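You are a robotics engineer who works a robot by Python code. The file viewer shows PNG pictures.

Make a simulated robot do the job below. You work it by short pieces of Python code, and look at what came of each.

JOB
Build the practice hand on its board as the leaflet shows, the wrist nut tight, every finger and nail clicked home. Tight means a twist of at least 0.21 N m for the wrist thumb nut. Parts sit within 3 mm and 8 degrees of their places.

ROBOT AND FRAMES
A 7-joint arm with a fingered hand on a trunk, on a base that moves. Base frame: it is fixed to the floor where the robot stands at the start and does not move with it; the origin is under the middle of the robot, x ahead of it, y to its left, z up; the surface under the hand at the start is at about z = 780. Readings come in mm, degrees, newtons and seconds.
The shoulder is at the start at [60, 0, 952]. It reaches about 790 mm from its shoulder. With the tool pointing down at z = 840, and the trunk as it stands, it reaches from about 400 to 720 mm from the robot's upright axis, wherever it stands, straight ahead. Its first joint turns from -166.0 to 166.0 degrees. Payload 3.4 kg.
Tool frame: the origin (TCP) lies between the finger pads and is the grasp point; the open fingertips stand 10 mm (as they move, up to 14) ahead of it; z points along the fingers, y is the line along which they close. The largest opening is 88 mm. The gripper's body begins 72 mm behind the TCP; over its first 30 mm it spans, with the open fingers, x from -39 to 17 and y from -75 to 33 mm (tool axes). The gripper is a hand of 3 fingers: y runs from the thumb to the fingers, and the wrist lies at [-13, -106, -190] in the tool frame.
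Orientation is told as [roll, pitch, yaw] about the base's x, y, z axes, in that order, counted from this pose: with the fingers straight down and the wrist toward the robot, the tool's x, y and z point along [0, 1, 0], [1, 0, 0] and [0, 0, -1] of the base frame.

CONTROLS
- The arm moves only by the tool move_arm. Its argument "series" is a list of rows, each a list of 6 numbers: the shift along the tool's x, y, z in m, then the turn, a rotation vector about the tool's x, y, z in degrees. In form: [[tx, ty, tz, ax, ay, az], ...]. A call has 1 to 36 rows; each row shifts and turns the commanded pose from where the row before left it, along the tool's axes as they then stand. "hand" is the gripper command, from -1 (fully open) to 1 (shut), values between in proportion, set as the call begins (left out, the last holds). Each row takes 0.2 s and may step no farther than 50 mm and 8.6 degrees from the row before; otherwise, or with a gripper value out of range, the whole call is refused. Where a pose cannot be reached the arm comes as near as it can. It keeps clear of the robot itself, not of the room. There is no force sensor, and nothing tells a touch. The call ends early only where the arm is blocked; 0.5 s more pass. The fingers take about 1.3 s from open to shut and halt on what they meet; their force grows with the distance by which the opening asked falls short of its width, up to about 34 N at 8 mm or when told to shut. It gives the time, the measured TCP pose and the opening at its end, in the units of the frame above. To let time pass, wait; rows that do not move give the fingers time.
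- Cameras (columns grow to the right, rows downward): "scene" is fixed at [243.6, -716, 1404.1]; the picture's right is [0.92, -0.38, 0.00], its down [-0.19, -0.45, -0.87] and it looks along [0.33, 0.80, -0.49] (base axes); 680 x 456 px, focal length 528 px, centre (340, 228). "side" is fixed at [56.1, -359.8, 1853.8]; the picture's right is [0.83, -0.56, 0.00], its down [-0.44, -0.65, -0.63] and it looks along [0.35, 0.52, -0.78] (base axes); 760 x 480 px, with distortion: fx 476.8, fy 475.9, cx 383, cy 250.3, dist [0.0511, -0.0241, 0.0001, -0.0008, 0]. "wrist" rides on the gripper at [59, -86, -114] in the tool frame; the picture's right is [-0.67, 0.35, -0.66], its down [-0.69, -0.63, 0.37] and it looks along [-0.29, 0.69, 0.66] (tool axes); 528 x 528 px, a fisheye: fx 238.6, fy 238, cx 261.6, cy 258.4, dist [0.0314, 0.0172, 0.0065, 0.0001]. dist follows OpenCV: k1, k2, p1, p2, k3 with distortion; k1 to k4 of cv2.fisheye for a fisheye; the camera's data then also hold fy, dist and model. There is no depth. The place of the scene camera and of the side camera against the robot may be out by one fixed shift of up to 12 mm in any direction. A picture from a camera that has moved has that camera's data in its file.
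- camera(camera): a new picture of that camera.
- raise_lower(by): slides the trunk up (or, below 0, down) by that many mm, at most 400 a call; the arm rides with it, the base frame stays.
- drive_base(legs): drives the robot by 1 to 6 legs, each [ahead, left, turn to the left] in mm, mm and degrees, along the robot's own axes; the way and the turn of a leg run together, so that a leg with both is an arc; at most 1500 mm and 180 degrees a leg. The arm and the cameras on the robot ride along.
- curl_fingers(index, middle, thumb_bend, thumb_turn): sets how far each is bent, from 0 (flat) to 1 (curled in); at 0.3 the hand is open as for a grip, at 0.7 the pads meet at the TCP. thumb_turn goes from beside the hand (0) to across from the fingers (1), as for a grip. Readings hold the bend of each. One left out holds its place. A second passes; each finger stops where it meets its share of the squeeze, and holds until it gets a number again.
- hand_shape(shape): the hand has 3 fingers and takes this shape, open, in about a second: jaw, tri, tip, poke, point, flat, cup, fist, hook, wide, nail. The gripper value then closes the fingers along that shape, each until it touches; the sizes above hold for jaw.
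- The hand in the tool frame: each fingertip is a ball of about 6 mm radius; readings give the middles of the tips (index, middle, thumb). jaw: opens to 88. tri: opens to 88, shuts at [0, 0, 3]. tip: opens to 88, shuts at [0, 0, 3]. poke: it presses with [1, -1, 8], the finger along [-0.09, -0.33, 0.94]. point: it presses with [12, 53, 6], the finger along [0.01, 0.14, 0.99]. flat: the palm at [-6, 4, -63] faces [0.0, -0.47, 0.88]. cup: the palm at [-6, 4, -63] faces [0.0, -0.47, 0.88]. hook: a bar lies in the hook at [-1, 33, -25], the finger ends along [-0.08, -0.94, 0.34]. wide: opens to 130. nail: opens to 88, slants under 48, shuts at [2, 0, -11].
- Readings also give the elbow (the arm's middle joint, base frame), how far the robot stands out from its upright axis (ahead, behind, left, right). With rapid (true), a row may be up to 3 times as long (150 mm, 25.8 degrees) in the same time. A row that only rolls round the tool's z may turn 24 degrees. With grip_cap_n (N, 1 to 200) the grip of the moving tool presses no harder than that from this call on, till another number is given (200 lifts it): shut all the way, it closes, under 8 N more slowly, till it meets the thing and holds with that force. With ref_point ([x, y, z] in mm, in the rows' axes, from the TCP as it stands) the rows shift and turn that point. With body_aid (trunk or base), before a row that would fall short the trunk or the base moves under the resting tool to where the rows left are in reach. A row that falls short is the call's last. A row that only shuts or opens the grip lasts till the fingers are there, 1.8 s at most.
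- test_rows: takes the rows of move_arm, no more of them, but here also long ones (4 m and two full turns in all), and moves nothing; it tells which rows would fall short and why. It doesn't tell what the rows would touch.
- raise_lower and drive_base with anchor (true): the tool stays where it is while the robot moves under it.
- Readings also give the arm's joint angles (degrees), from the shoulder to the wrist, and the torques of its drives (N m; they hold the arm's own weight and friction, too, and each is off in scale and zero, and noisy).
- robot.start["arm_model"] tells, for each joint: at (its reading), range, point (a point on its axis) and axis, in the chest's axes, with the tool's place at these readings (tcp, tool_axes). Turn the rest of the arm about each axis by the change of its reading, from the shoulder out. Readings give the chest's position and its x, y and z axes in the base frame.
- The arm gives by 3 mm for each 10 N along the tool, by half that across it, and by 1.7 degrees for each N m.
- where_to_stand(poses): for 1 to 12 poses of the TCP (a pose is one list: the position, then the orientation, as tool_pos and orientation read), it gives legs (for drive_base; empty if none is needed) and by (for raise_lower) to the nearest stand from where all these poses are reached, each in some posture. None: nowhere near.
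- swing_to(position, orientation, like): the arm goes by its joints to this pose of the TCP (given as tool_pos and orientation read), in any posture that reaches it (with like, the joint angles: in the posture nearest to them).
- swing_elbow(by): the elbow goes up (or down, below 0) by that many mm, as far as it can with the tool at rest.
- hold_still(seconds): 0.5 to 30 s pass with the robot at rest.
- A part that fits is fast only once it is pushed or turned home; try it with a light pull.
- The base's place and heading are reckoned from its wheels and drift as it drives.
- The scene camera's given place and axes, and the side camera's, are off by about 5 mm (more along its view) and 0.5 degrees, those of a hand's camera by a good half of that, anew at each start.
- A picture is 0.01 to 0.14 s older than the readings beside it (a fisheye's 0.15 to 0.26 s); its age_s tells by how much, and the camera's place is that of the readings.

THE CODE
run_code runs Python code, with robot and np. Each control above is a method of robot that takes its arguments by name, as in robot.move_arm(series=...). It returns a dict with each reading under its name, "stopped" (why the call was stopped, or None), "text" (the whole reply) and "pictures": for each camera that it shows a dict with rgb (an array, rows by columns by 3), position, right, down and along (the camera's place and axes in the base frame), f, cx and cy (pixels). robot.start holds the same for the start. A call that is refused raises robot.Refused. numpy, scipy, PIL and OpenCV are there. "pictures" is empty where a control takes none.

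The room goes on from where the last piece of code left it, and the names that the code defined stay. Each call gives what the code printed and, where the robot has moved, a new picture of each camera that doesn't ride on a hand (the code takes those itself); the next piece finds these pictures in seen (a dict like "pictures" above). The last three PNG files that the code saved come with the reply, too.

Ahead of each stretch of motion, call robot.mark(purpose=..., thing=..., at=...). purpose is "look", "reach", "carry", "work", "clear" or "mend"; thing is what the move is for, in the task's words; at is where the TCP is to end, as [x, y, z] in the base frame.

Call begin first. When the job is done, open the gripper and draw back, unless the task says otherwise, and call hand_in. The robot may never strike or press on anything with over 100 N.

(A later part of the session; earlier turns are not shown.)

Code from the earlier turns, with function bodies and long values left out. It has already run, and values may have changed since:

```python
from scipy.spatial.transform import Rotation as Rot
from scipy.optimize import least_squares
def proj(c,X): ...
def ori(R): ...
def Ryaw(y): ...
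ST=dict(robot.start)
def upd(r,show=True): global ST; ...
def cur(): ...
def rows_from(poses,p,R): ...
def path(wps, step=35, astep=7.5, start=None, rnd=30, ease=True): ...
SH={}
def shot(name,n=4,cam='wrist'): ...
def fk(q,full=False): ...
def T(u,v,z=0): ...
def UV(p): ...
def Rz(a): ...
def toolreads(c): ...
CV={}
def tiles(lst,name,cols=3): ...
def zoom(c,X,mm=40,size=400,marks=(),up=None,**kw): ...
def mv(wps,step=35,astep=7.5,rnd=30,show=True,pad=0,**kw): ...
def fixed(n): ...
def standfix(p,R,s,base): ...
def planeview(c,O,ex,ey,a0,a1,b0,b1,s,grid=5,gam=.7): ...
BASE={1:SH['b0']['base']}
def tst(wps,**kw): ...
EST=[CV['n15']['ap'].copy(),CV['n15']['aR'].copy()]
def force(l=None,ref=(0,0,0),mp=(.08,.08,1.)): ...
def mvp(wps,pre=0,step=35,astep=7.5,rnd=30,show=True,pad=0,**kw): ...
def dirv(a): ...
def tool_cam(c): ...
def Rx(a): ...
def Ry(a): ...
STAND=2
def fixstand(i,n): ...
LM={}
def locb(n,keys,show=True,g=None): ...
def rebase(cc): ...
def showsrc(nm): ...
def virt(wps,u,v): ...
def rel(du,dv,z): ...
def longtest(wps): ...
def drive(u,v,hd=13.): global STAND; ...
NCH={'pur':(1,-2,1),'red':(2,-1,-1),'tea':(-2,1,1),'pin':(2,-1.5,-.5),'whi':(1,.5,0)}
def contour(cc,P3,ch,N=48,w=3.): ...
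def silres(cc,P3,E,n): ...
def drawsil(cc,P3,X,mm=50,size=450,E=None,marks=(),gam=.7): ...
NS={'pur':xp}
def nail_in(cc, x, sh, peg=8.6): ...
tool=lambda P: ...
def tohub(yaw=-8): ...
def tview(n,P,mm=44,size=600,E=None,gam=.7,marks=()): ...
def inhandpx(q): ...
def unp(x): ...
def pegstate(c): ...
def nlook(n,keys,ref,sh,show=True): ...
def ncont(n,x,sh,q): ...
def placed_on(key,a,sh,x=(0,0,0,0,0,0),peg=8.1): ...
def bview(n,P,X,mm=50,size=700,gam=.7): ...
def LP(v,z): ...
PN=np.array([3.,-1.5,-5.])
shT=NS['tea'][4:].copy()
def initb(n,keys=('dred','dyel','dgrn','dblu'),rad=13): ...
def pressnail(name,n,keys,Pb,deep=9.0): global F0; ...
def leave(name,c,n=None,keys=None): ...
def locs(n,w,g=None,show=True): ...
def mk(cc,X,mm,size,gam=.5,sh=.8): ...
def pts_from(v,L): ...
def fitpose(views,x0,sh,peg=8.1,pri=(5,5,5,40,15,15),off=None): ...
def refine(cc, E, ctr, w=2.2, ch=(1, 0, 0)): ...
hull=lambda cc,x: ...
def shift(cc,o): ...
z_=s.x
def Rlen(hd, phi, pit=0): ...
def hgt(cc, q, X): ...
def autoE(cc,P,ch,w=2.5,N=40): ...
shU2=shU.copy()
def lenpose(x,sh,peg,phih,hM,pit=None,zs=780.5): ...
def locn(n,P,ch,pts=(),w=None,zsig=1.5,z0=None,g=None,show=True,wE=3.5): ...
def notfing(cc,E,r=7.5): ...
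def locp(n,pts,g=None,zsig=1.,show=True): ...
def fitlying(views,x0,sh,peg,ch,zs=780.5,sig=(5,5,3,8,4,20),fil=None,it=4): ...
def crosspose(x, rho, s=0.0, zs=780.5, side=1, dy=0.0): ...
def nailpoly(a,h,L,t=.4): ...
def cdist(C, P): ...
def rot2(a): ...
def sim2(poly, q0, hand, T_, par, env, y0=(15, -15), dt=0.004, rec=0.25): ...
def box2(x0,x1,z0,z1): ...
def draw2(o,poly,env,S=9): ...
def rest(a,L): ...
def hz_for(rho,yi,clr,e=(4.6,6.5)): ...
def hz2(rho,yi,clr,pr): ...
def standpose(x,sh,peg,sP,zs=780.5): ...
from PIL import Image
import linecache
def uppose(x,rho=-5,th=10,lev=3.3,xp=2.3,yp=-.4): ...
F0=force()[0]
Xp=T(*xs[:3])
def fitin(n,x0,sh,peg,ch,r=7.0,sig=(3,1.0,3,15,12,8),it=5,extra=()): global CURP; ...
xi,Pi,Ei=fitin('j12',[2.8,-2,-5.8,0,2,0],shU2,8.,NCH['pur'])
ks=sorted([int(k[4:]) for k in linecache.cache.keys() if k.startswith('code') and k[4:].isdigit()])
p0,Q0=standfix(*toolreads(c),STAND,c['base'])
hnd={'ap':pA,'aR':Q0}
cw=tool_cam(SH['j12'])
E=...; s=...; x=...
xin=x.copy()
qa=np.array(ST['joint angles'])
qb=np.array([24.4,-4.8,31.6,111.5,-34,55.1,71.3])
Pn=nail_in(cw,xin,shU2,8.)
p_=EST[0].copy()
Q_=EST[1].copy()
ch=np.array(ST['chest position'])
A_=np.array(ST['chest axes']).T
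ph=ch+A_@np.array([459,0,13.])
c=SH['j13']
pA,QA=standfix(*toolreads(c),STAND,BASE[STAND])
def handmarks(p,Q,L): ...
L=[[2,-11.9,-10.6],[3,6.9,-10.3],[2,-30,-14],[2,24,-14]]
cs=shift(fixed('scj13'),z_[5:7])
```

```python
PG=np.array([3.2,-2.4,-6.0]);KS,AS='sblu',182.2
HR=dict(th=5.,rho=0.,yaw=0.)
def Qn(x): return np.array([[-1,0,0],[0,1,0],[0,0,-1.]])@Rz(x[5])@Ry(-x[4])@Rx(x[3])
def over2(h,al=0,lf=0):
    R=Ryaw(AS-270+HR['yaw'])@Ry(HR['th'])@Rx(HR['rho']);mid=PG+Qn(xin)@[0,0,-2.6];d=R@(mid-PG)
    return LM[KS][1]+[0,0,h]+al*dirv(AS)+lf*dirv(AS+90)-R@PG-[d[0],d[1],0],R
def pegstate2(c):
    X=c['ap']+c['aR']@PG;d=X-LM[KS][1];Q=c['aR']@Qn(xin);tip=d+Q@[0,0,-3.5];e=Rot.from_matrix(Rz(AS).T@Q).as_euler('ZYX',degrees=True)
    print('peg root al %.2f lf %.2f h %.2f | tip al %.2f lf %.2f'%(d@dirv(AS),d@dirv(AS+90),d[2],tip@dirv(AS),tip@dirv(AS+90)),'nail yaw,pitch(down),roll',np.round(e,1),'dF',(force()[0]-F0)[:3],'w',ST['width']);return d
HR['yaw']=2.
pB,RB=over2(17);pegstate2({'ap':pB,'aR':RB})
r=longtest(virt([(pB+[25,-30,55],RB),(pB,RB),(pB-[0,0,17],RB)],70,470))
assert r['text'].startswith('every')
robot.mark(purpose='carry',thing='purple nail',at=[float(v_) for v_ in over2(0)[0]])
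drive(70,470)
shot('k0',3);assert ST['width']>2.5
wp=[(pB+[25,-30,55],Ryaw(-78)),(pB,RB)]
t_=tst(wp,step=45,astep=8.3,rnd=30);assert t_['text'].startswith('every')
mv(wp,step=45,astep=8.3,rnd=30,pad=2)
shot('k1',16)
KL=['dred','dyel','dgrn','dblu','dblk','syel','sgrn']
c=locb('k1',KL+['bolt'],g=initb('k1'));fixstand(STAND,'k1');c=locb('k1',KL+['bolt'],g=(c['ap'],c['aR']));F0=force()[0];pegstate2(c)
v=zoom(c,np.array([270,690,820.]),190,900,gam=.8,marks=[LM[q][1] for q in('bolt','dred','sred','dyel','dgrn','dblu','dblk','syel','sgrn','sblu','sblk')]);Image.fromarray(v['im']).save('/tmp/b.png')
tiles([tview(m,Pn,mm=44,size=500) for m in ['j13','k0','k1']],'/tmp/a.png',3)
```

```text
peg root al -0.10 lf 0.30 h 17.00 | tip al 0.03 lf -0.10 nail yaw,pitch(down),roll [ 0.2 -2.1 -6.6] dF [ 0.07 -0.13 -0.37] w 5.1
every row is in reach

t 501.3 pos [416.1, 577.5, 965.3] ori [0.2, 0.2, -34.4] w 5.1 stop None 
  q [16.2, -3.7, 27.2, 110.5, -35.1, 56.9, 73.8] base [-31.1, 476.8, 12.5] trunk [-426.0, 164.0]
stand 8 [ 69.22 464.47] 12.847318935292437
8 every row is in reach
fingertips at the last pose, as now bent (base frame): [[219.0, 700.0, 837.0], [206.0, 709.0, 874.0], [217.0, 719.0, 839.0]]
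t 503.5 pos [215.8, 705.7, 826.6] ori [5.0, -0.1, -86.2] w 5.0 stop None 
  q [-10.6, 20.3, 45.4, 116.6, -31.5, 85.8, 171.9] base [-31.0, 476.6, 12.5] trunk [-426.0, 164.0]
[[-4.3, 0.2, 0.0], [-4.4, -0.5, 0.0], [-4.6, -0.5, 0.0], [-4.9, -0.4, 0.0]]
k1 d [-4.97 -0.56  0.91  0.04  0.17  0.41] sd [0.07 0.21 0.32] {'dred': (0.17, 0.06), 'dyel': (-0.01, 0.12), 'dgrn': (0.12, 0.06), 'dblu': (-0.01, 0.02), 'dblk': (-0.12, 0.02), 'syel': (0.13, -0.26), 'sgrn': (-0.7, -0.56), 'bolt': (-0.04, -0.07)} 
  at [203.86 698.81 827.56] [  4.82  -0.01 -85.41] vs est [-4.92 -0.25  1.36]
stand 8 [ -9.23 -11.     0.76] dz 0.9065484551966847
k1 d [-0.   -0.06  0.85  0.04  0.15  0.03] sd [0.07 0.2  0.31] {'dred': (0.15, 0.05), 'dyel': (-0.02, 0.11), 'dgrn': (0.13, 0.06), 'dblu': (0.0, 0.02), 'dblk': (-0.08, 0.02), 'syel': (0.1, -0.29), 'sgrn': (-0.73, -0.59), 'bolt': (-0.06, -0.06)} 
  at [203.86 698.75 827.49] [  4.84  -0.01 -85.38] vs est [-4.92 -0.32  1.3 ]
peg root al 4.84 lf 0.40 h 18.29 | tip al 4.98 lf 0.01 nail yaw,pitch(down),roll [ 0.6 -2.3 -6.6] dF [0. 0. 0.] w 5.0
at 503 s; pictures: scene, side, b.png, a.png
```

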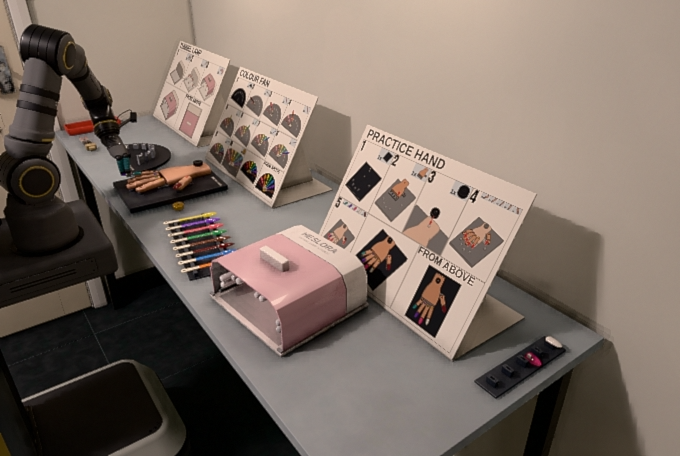

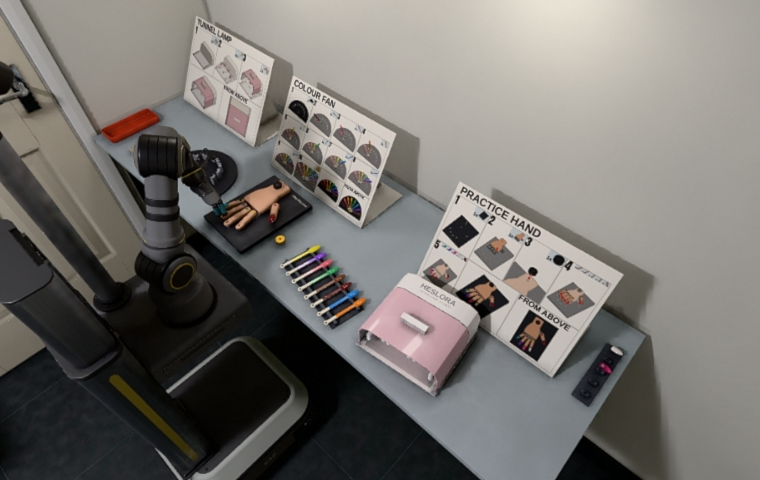

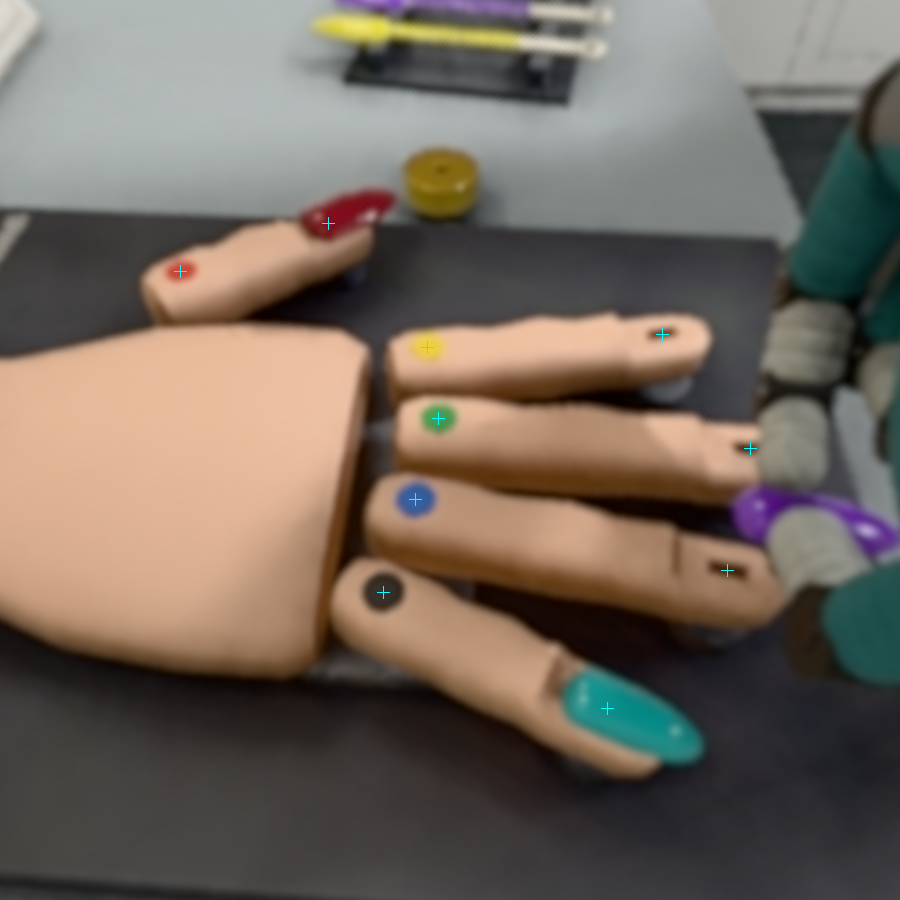

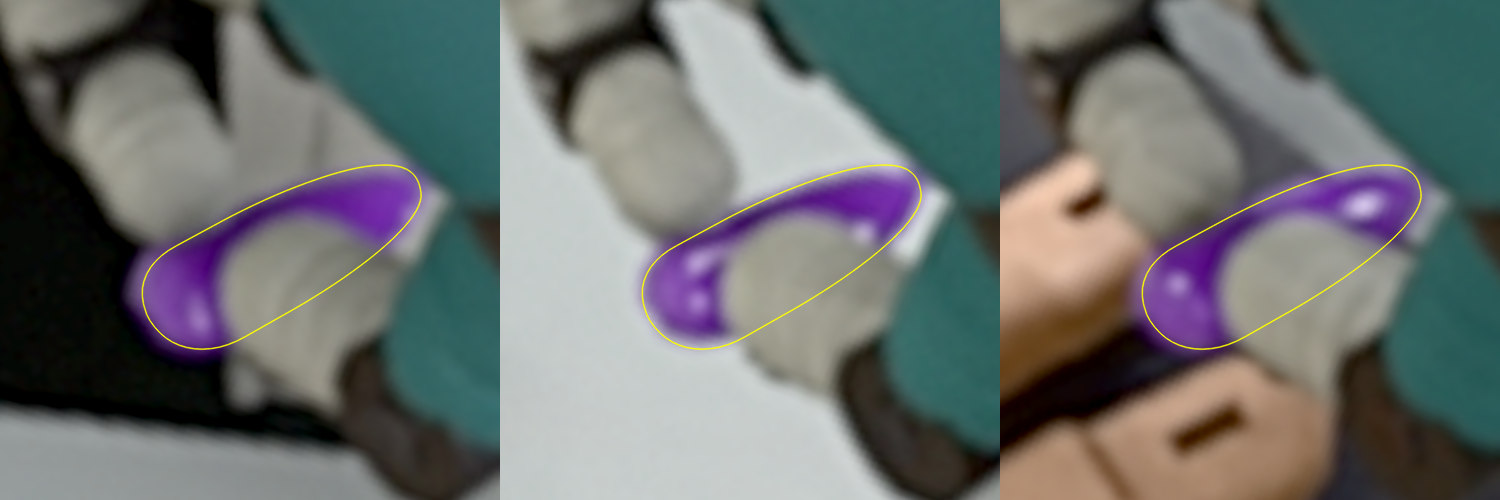

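```python
for m in('j12','k0','k1'):
    xk,Pk,Ek=fitin(m,xin,shU2,8.,NCH['pur'],sig=(3,.3,2,15,12,1.))
KL=['dred','dyel','dgrn','dblu','dblk','syel','sblu','bolt']
c=locb('k1',KL,g=(c['ap'],c['aR']));pegstate2(c)
tiles([planeview(c,LM[KS][1],dirv(AS),dirv(AS+90),-40,24,-16,46,12,grid=4,gam=.8)],'/tmp/a.png',1)
tiles([tview('k1',Pk,mm=44,size=600,E=Ek)],'/tmp/b.png',1)
```

```text
j12 in hand [ 3.37 -2.57 -6.19 -6.07  7.12 -1.97] sd [0.2  0.28 0.38 2.18 1.   0.78] rms 0.2672531381575061
k0 in hand [  3.1   -2.43  -6.23 -13.48   2.58  -0.81] sd [0.23 0.34 0.44 2.07 1.07 0.99] rms 0.3029792133760561
k1 in hand [ 3.96 -2.69 -6.52 -5.21  6.8  -3.21] sd [0.21 0.31 0.4  1.96 1.29 1.14] rms 0.3107422012697169
k1 d [ 0.07 -0.29  0.45 -0.02  0.04  0.08] sd [0.06 0.17 0.25] {'dred': (0.13, 0.01), 'dyel': (-0.1, 0.09), 'dgrn': (0.06, 0.04), 'dblu': (-0.02, 0.01), 'dblk': (-0.03, 0.0), 'syel': (-0.1, -0.37), 'sblu': (0.05, -0.06), 'bolt': (-0.01, -0.03)} 
  at [203.93 698.52 827.1 ] [  4.93  -0.08 -85.33] vs est [-4.85 -0.55  0.9 ]
peg root al 4.79 lf 0.63 h 17.90 | tip al 4.93 lf 0.23 nail yaw,pitch(down),roll [ 0.7 -2.2 -6.5] dF [0. 0. 0.] w 5.0
at 503 s; pictures: a.png, b.png
```

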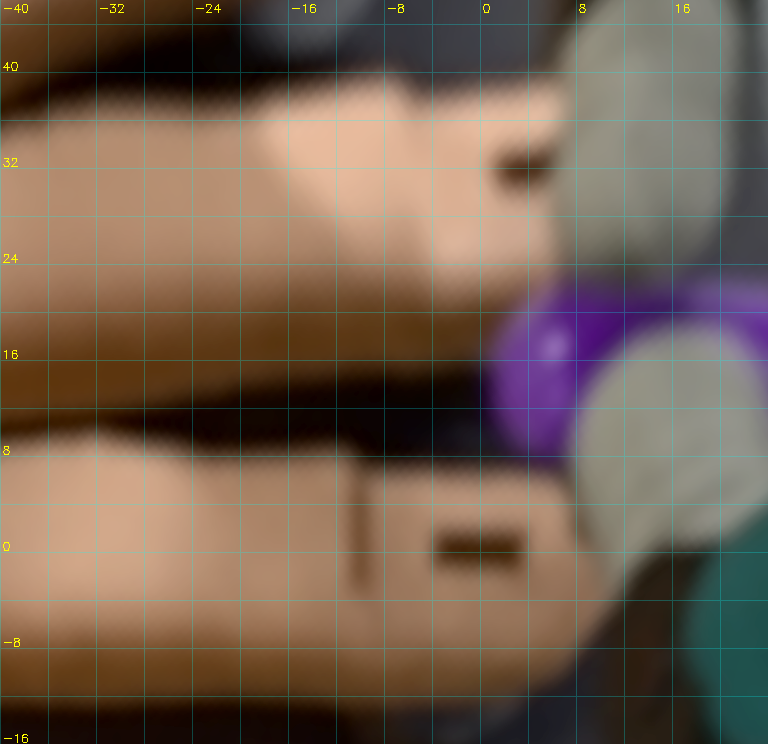

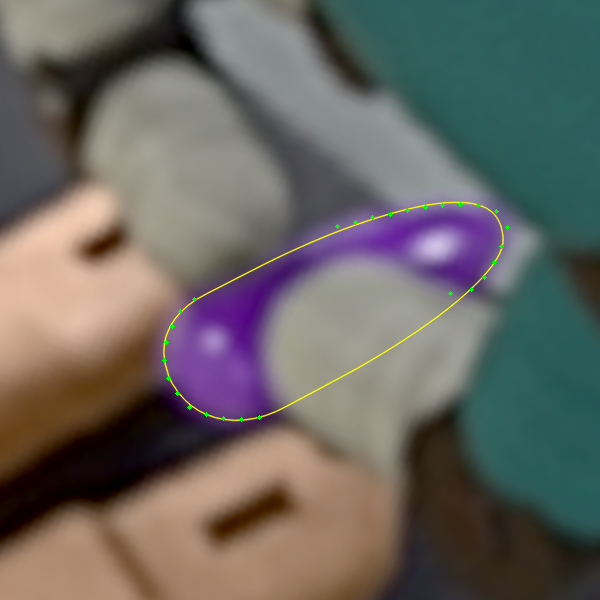

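```python
xin=np.array([3.5,-2.55,-6.3,-8,5,-2.2]);PG=np.array([3.4,-2.5,-6.2]);Pn=nail_in(cw,xin,shU2,8.);HR.update(th=4.5,yaw=2.2)
rebase(c);P_,R_=over2(8.0,-.1,.1)
wp=[(P_+[0,0,3],R_),(P_,R_)]
t_=tst(wp,step=6,rnd=2);assert t_['text'].startswith('every')
mv(wp,step=6,rnd=2,pad=2)
KL=['dred','dyel','dgrn','dblu','dblk','syel','bolt']
shot('k2',16);c=locb('k2',KL);pegstate2(c)
tiles([tview(m,Pn,mm=44,size=600) for m in ['k1','k2']],'/tmp/a.png',2)
```

```text
3 every row is in reach
fingertips at the last pose, as now bent (base frame): [[224.0, 700.0, 827.0], [211.0, 709.0, 864.0], [223.0, 719.0, 829.0]]
t 504.5 pos [221.5, 705.4, 816.4] ori [4.6, 0.2, -86.2] w 5.0 stop None 
  q [-10.8, 22.3, 44.4, 116.3, -32.8, 84.6, 172.1] base [-31.0, 476.6, 12.5] trunk [-426.0, 164.0]
k2 d [-0.98  0.18 -0.35 -0.12 -0.2  -0.07] sd [0.09 0.25 0.36] {'dred': (0.17, 0.11), 'dyel': (-0.16, 0.36), 'dgrn': (-0.15, 0.02), 'dblu': (0.0, 0.03), 'dblk': (0.09, -0.13), 'syel': (1.99, -4.22), 'bolt': (-0.1, -0.07)} 
  at [208.84 698.91 815.96] [  4.79   0.08 -85.48] vs est [ 0.25  0.14 -1.05]
peg root al -0.34 lf 0.34 h 6.97 | tip al -0.33 lf -0.16 nail yaw,pitch(down),roll [ 0.1 -0.2 -8.3] dF [ 0.25 -0.79 -1.04] w 5.0
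at 505 s; pictures: scene, side, a.png
```

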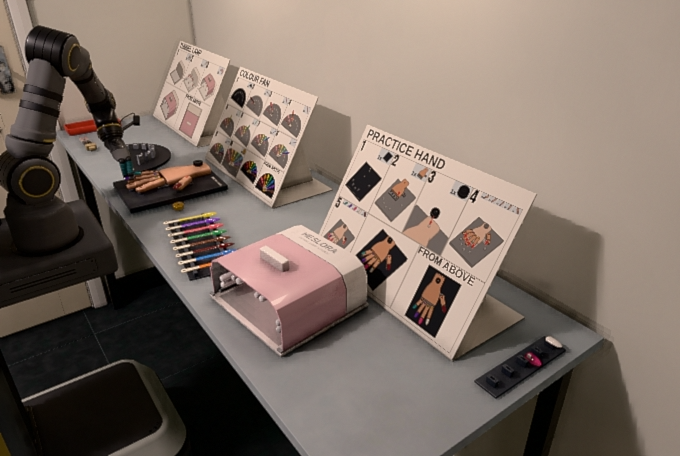

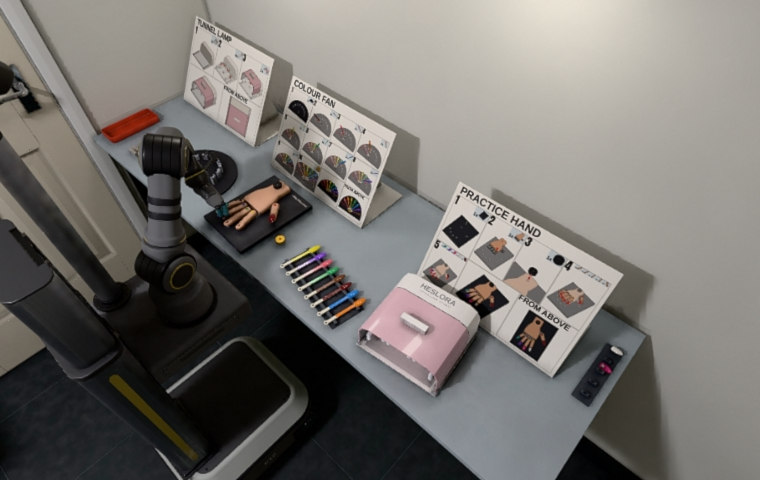

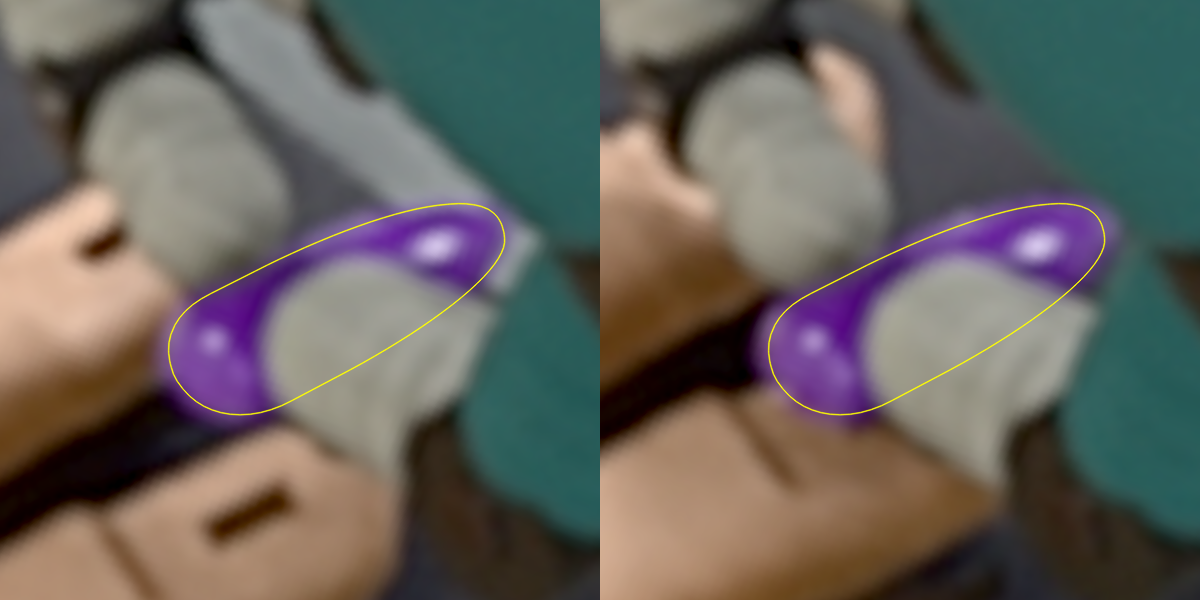

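```python
c=locb('k2',['dred','dyel','dgrn','dblu','dblk','bolt']);pegstate2(c);KL=['dred','dyel','dgrn','dblu','dblk','bolt']
rebase(c);EST[0][2]+=.3;F0=force()[0]
p1,R1=over2(6.0,0,.1);p2,_=over2(4.2,0,.1);p3,_=over2(2.4,0,.1)
rows=rows_from([(p1,R1),(p2,R1),(p3,R1)],EST[0],EST[1])
r=upd(robot.move_arm(series=rows+[[0.]*6]*2));EST[0]=p3.copy();EST[1]=R1.copy()
shot('k3',16);c=locb('k3',KL);pegstate2(c)
tiles([tview(m,Pn,mm=44,size=600) for m in ['k2','k3']],'/tmp/a.png',2)
```

```text
k2 d [-1.02  0.29 -0.06 -0.21 -0.1  -0.09] sd [0.08 0.23 0.35] {'dred': (0.21, 0.04), 'dyel': (-0.06, 0.26), 'dgrn': (-0.06, -0.05), 'dblu': (0.03, -0.01), 'dblk': (0.06, -0.12), 'bolt': (-0.18, 0.0)} 
  at [208.8  699.02 816.25] [  4.69   0.   -85.5 ] vs est [ 0.21  0.25 -0.76]
peg root al -0.32 lf 0.22 h 7.25 | tip al -0.30 lf -0.28 nail yaw,pitch(down),roll [ 0.1 -0.3 -8.2] dF [ 0.25 -0.79 -1.04] w 5.0
t 505.6 pos [220.2, 706.5, 811.1] ori [4.6, 0.1, -86.2] w 4.8 stop None 
  q [-11.3, 23.2, 44.0, 116.5, -33.2, 84.0, 172.8] base [-31.0, 476.6, 12.5] trunk [-426.0, 164.0]
k3 d [-0.47 -0.17 -0.46 -0.08 -0.06 -0.07] sd [0.08 0.23 0.32] {'dred': (0.19, 0.07), 'dyel': (-0.02, 0.07), 'dgrn': (-0.04, -0.03), 'dblu': (-0.05, -0.01), 'dblk': (0.09, -0.06), 'bolt': (-0.14, -0.01)} 
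  at [208.52 699.02 810.49] [  4.64   0.03 -85.51] vs est [ 0.03  0.26 -0.91]
peg root al -0.04 lf 0.21 h 1.50 | tip al -0.02 lf -0.28 nail yaw,pitch(down),roll [ 0.1 -0.4 -8.2] dF [-0.5  -0.35  0.11] w 4.8
at 506 s; pictures: scene, side, a.png
```

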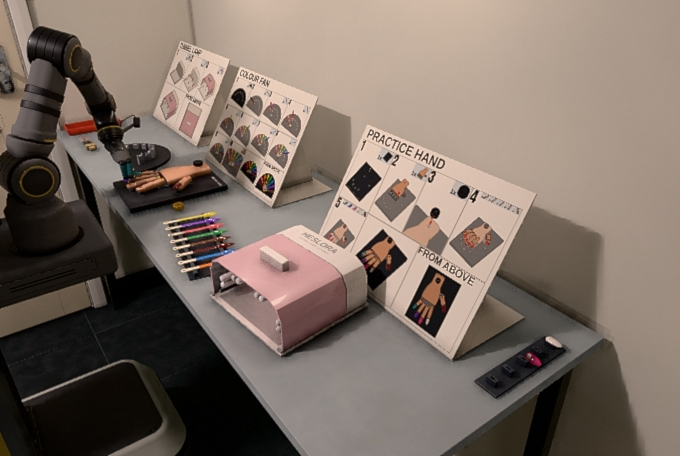

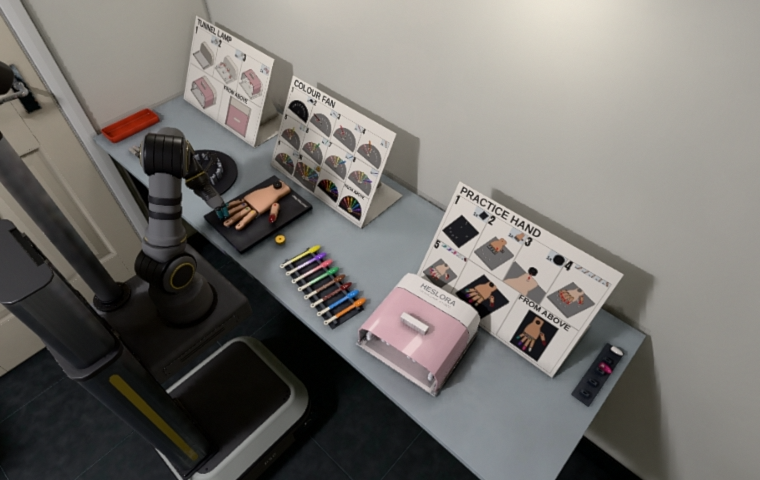

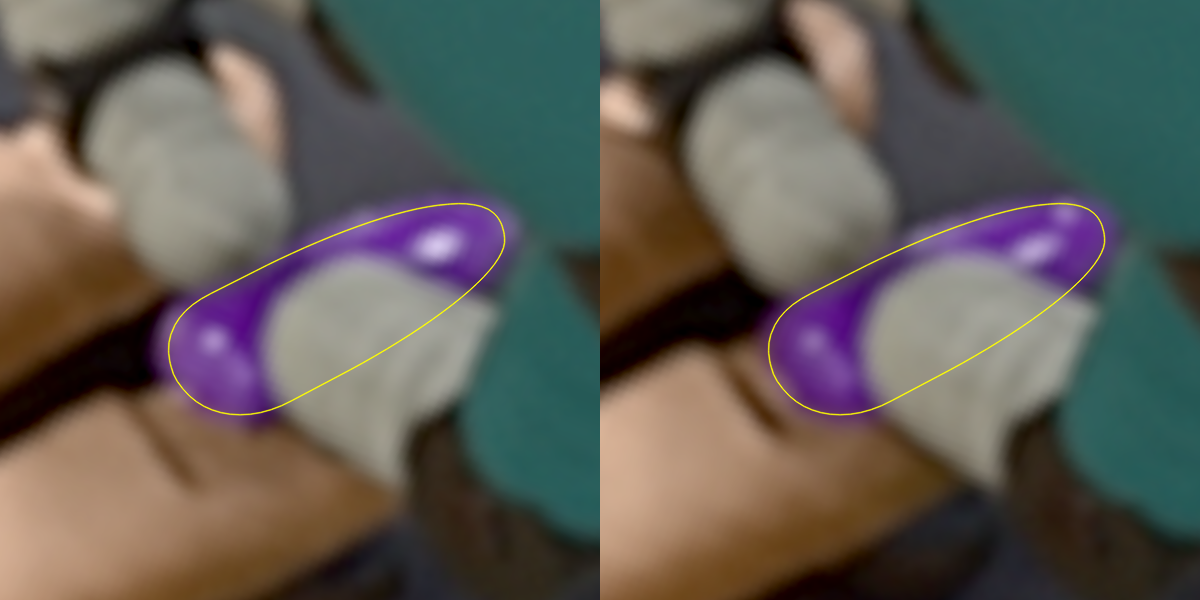

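```python
rebase(c);Rn=Ryaw(AS-270)
p3,R1=over2(.8,0,.1)
mv([(p3,R1)],step=2.5,pad=1)
shot('k4',8);c=locb('k4',KL);d_=pegstate2(c)
tiles([tview(m,Pn,mm=44,size=600) for m in ['k3','k4']],'/tmp/b.png',2)
if d_[2]<2.2 and 3.5<ST['width']<7:
    rebase(c);pc=LM[KS][1]+[0,0,5.0]+.5*dirv(AS)-Rn@PN;up=pc+[0,0,5.5];print(PN,up-EST[0])
    robot.mark(purpose='clear',thing='purple nail',at=[float(v_) for v_ in up])
    mvp([(EST[0]+[0,0,6],EST[1]),(up,Rn)],pre=1,step=4,rnd=1,pad=2,hand=.66,grip_cap_n=25)
    shot('k5',16);c=locb('k5',KL)
    Pb=placed_on(KS,AS,shU2,(0,0,0,0,0,0),peg=8.);tiles(bview('k5',Pb,Pb.mean(0),mm=60),'/tmp/a.png',2)
```

```text
t 506.3 pos [220.1, 706.4, 810.8] ori [4.2, 0.3, -86.4] w 5.1 stop None 
  q [-11.1, 23.2, 44.0, 116.4, -32.9, 83.9, 172.7] base [-31.0, 476.6, 12.5] trunk [-426.0, 164.0]
k4 d [-1.02  0.34  0.02 -0.1  -0.21  0.22] sd [0.08 0.24 0.33] {'dred': (0.04, 0.04), 'dyel': (0.01, 0.11), 'dgrn': (0.08, -0.04), 'dblu': (-0.06, 0.02), 'dblk': (-0.02, -0.09), 'bolt': (-0.05, 0.01)} 
  at [208.35 699.43 810.91] [  4.48   0.17 -85.55] vs est [-0.14  0.67  1.1 ]
peg root al 0.09 lf -0.19 h 1.91 | tip al 0.12 lf -0.70 nail yaw,pitch(down),roll [ 0.1 -0.5 -8.3] dF [-0.31 -1.44 -2.02] w 5.1
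[ 3.  -1.5 -5. ] [-0.64  0.88 10.04]
t 508.4 pos [221.9, 708.0, 820.5] ori [-0.1, -0.3, -88.5] w 16.1 stop None 
  q [-9.8, 24.0, 43.7, 112.9, -29.6, 87.6, 168.9] base [-31.0, 476.6, 12.5] trunk [-426.0, 164.0]
k5 d [-0.76 -0.11 -0.68  0.03 -0.28  0.02] sd [0.06 0.23 0.34] {'dred': (0.07, 0.01), 'dyel': (0.07, 0.2), 'dgrn': (-0.02, -0.04), 'dblu': (0.05, -0.07), 'dblk': (-0.06, -0.07), 'bolt': (-0.11, 0.04)} 
  at [207.89 700.34 819.75] [  0.21  -0.24 -87.76] vs est [ 0.17  0.03 -1.2 ]
at 508 s; pictures: scene, side, b.png, a.png
```

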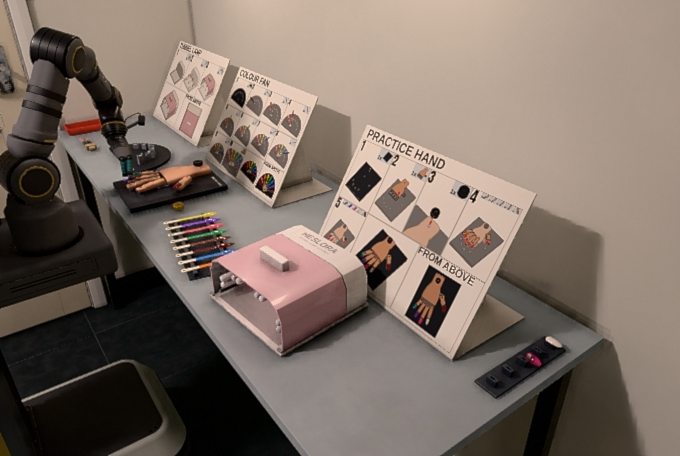

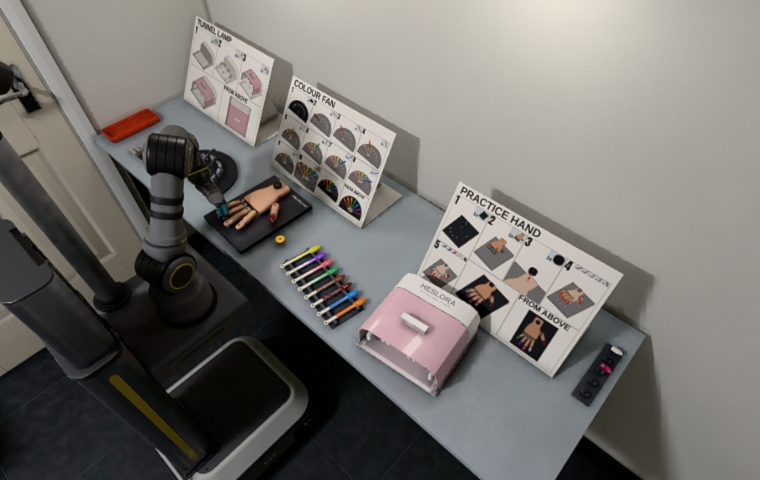

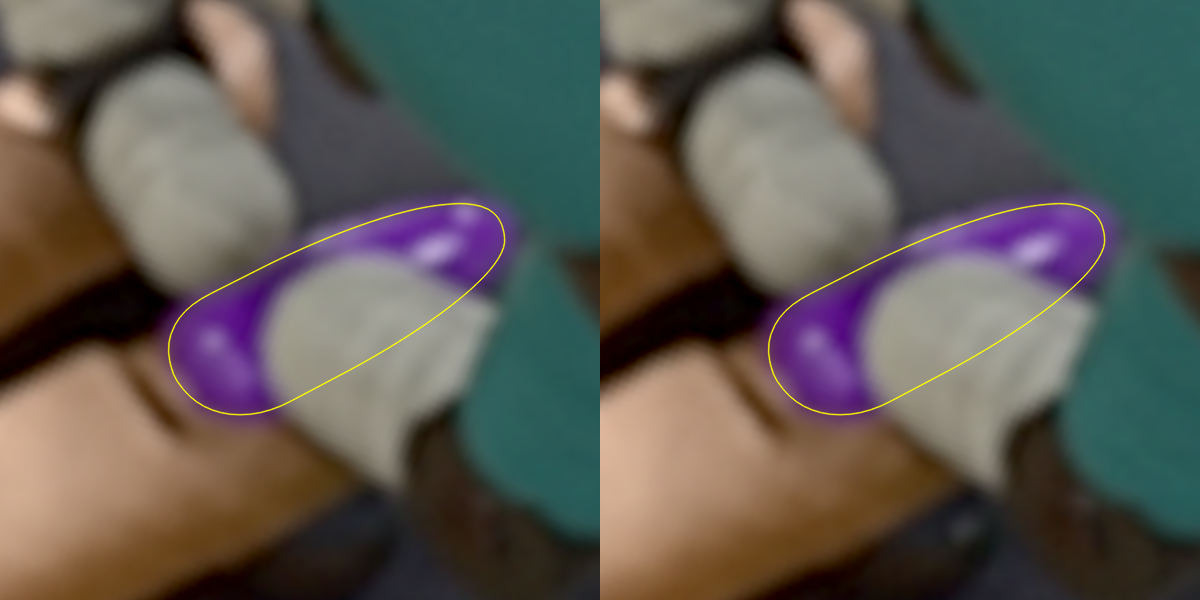

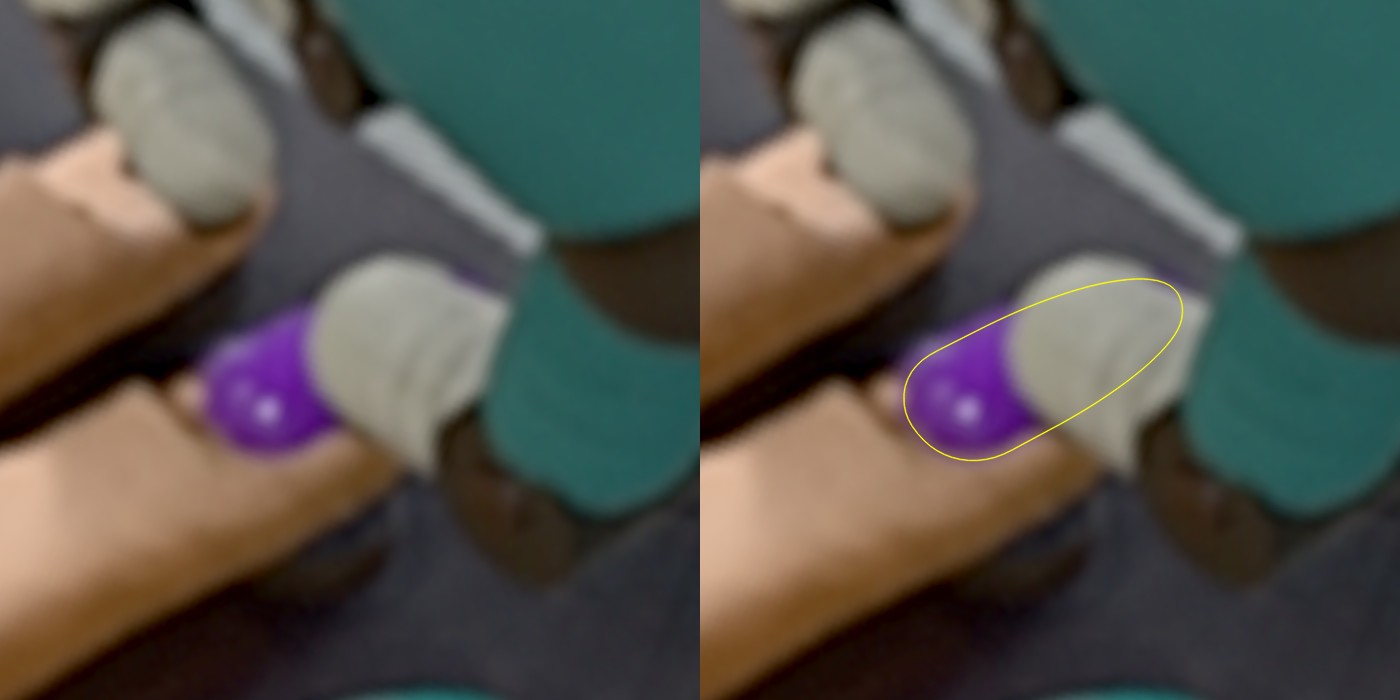

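```python
rebase(c);c=pressnail('purple nail','k6',KL,Pb)
print(ST['fingertips'])
```

```text
t 510.9 pos [220.6, 706.9, 814.4] ori [-0.2, 0.0, -88.7] w 0.1 stop None 
  q [-10.2, 25.0, 43.3, 113.1, -30.0, 86.6, 169.5] base [-31.0, 476.6, 12.5] trunk [-426.0, 164.0]
k6 d [-1.7   0.13 -0.47 -0.08 -0.01 -0.03] sd [0.06 0.22 0.3 ] {'dred': (0.09, 0.04), 'dyel': (-0.04, 0.04), 'dgrn': (-0.07, -0.02), 'dblu': (0.1, 0.01), 'dblk': (-0.01, -0.04), 'bolt': (-0.06, -0.01)} 
  at [207.61 699.97 813.98] [ -0.15  -0.11 -87.92] vs est [-0.1  -0.34  7.52]
F [ -1.73  -0.56 -16.79] [ -1.69  -0.33 -15.58]
ball [-0.3  3.8  9.8]
ball [ 3.  -3.9  9.9]
[[3.9, 2.0, -11.3], [-7.8, -1.4, -49.2], [0.6, -5.7, -11.4]]
at 511 s; pictures: scene, side, a.png
```

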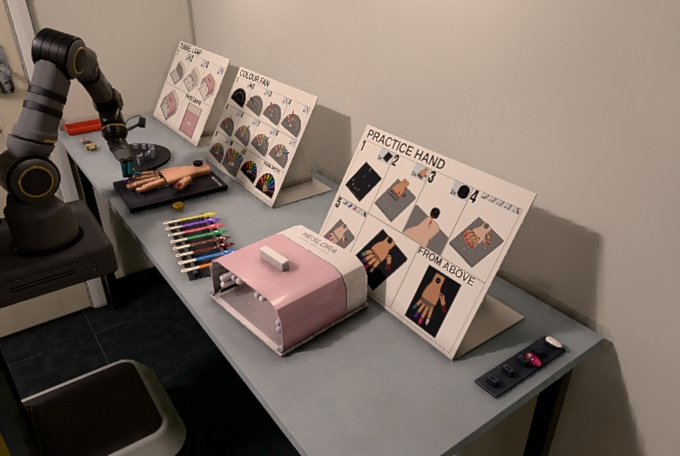

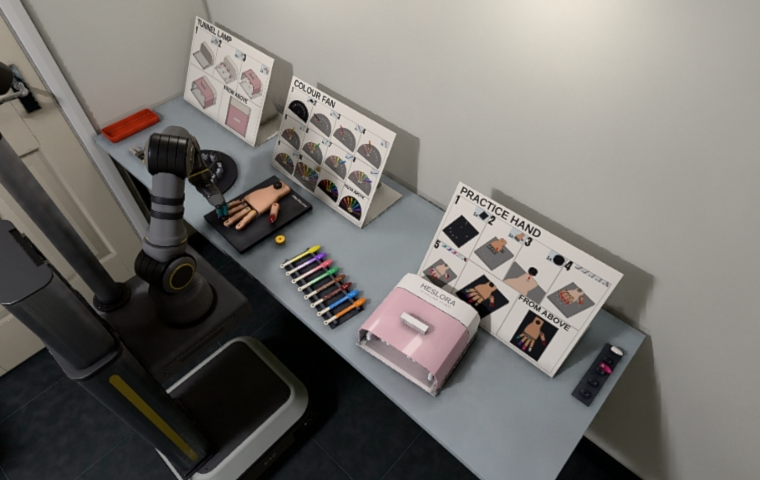

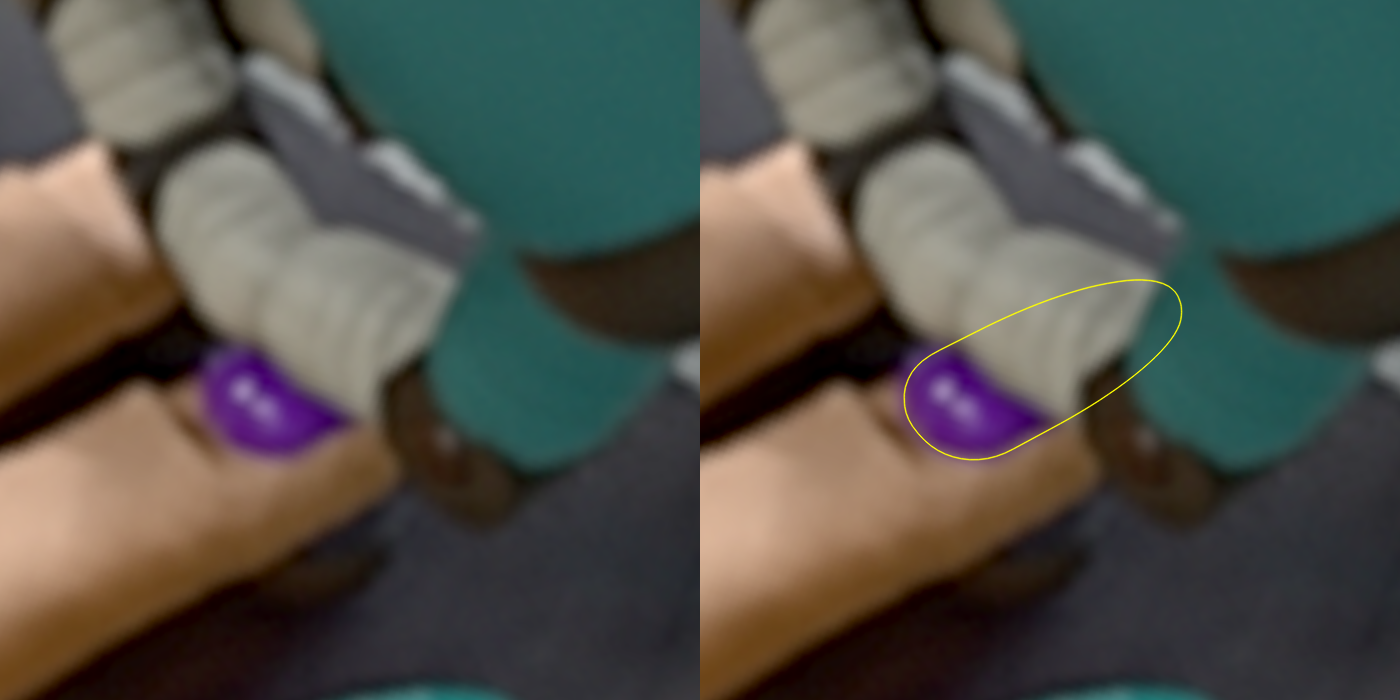

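```python
for n,key,a in(('h13','sblk',167.6),('k6','sblu',182.2)):
    cc=CV[n];print(n,[np.round((cc['ap']+cc['aR']@SH[n]['tips'][f_]-LM[key][1])@np.c_[dirv(a),dirv(a+90),[0,0,1]],1) for f_ in(0,2)],'tcp h',cc['ap'][2]-LM[key][1][2])
ims=[]
for n,key,a in(('h12','sblk',167.6),('h13','sblk',167.6),('k5','sblu',182.2),('k6','sblu',182.2)):
    ims.append(planeview(CV[n],LM[key][1],dirv(a),dirv(a+90),-18,10,-12,14,18,grid=2,gam=.8))
tiles(ims,'/tmp/a.png',2)
```

```text
h13 [array([-0.7,  4.4, 11. ]), array([ 0.8, -3.2, 11. ])] tcp h -1.4503211088920125
k6 [array([-0.3,  3.8,  9.8]), array([ 3. , -3.9,  9.9])] tcp h -1.4756792581410991
at 511 s; pictures: a.png
```

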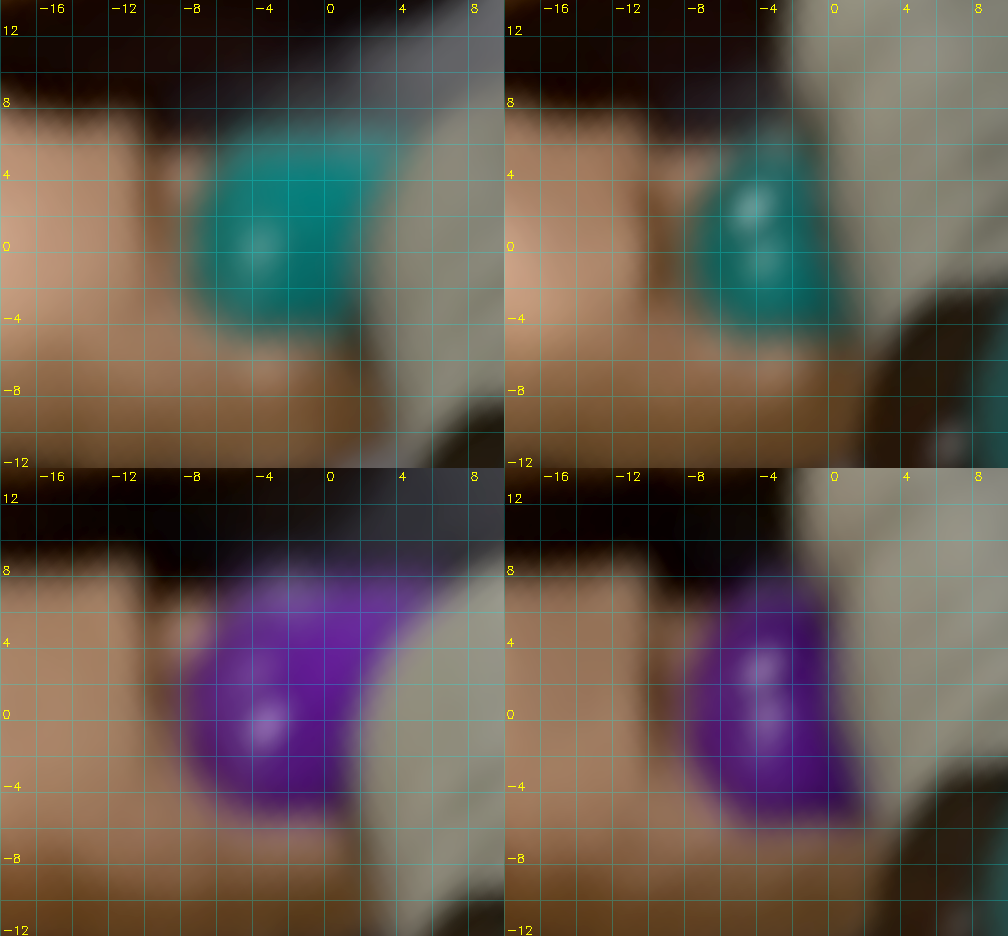

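```python
cmd=EST[0].copy();rebase(c);EST[0][2]=cmd[2]+.3;P0=EST[0].copy();Q0=EST[1].copy();P1=P0.copy();P1[2]=826
trav=rel(470,0,965)
robot.mark(purpose='clear',thing='purple nail',at=[float(v_) for v_ in trav])
rows=path([(P1,Q0)],9,7.5,start=(P0,Q0),rnd=0,ease=False)+path([(P1+[0,0,28],Q0)],20,8.2,start=(P1,Q0),rnd=0)+[[0.]*6]
upd(robot.move_arm(series=rows));EST[0]=P1+[0,0,28];EST[1]=Q0
shot('k7',16);c=locb('k7',KL+['sgrn','syel'])
Pb=placed_on(KS,AS,shU2,peg=8.);Pt_=placed_on('sblk',167.6,shT,peg=8.4)
tiles(bview('k7',Pb,Pb.mean(0),mm=60,size=600)+bview('k7',Pt_,Pt_.mean(0),mm=60,size=600),'/tmp/a.png',2)
print(NS['whi'])
uW=NS['whi'][0];vW=NS['whi'][1]-12.3
r=longtest([(P1+[30,-25,85],Ryaw(-62)),(trav,-15)]+virt([(T(580,-400,945),5),(T(690,-412,860),13),(T(uW,vW,788),13)],52,-400))
```

```text
t 512.6 pos [220.3, 706.1, 854.5] ori [-0.6, 0.0, -88.6] w 0.1 stop None 
  q [-8.8, 19.0, 44.3, 111.1, -26.3, 91.7, 164.5] base [-31.0, 476.6, 12.5] trunk [-426.0, 164.0]
k7 d [-1.49  0.49 -1.19  0.12 -0.06 -0.11] sd [0.09 0.17 0.28] {'dred': (0.13, 0.05), 'dyel': (0.1, 0.09), 'dgrn': (0.05, 0.03), 'dblu': (-0.02, -0.02), 'dblk': (-0.06, -0.07), 'bolt': (-0.15, 0.01), 'sgrn': (-0.03, -0.04), 'syel': (-0.06, -0.26)} 
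  at [206.95 699.93 853.46] [ -0.54   0.09 -87.98] vs est [-0.66 -0.04 -0.54]
[ 751.98 -398.35  795.77    0.54   27.6     6.44    4.85    0.72    5.71    2.27   10.49    0.51    0.82]
every row is in reach
at 513 s; pictures: scene, side, a.png
```

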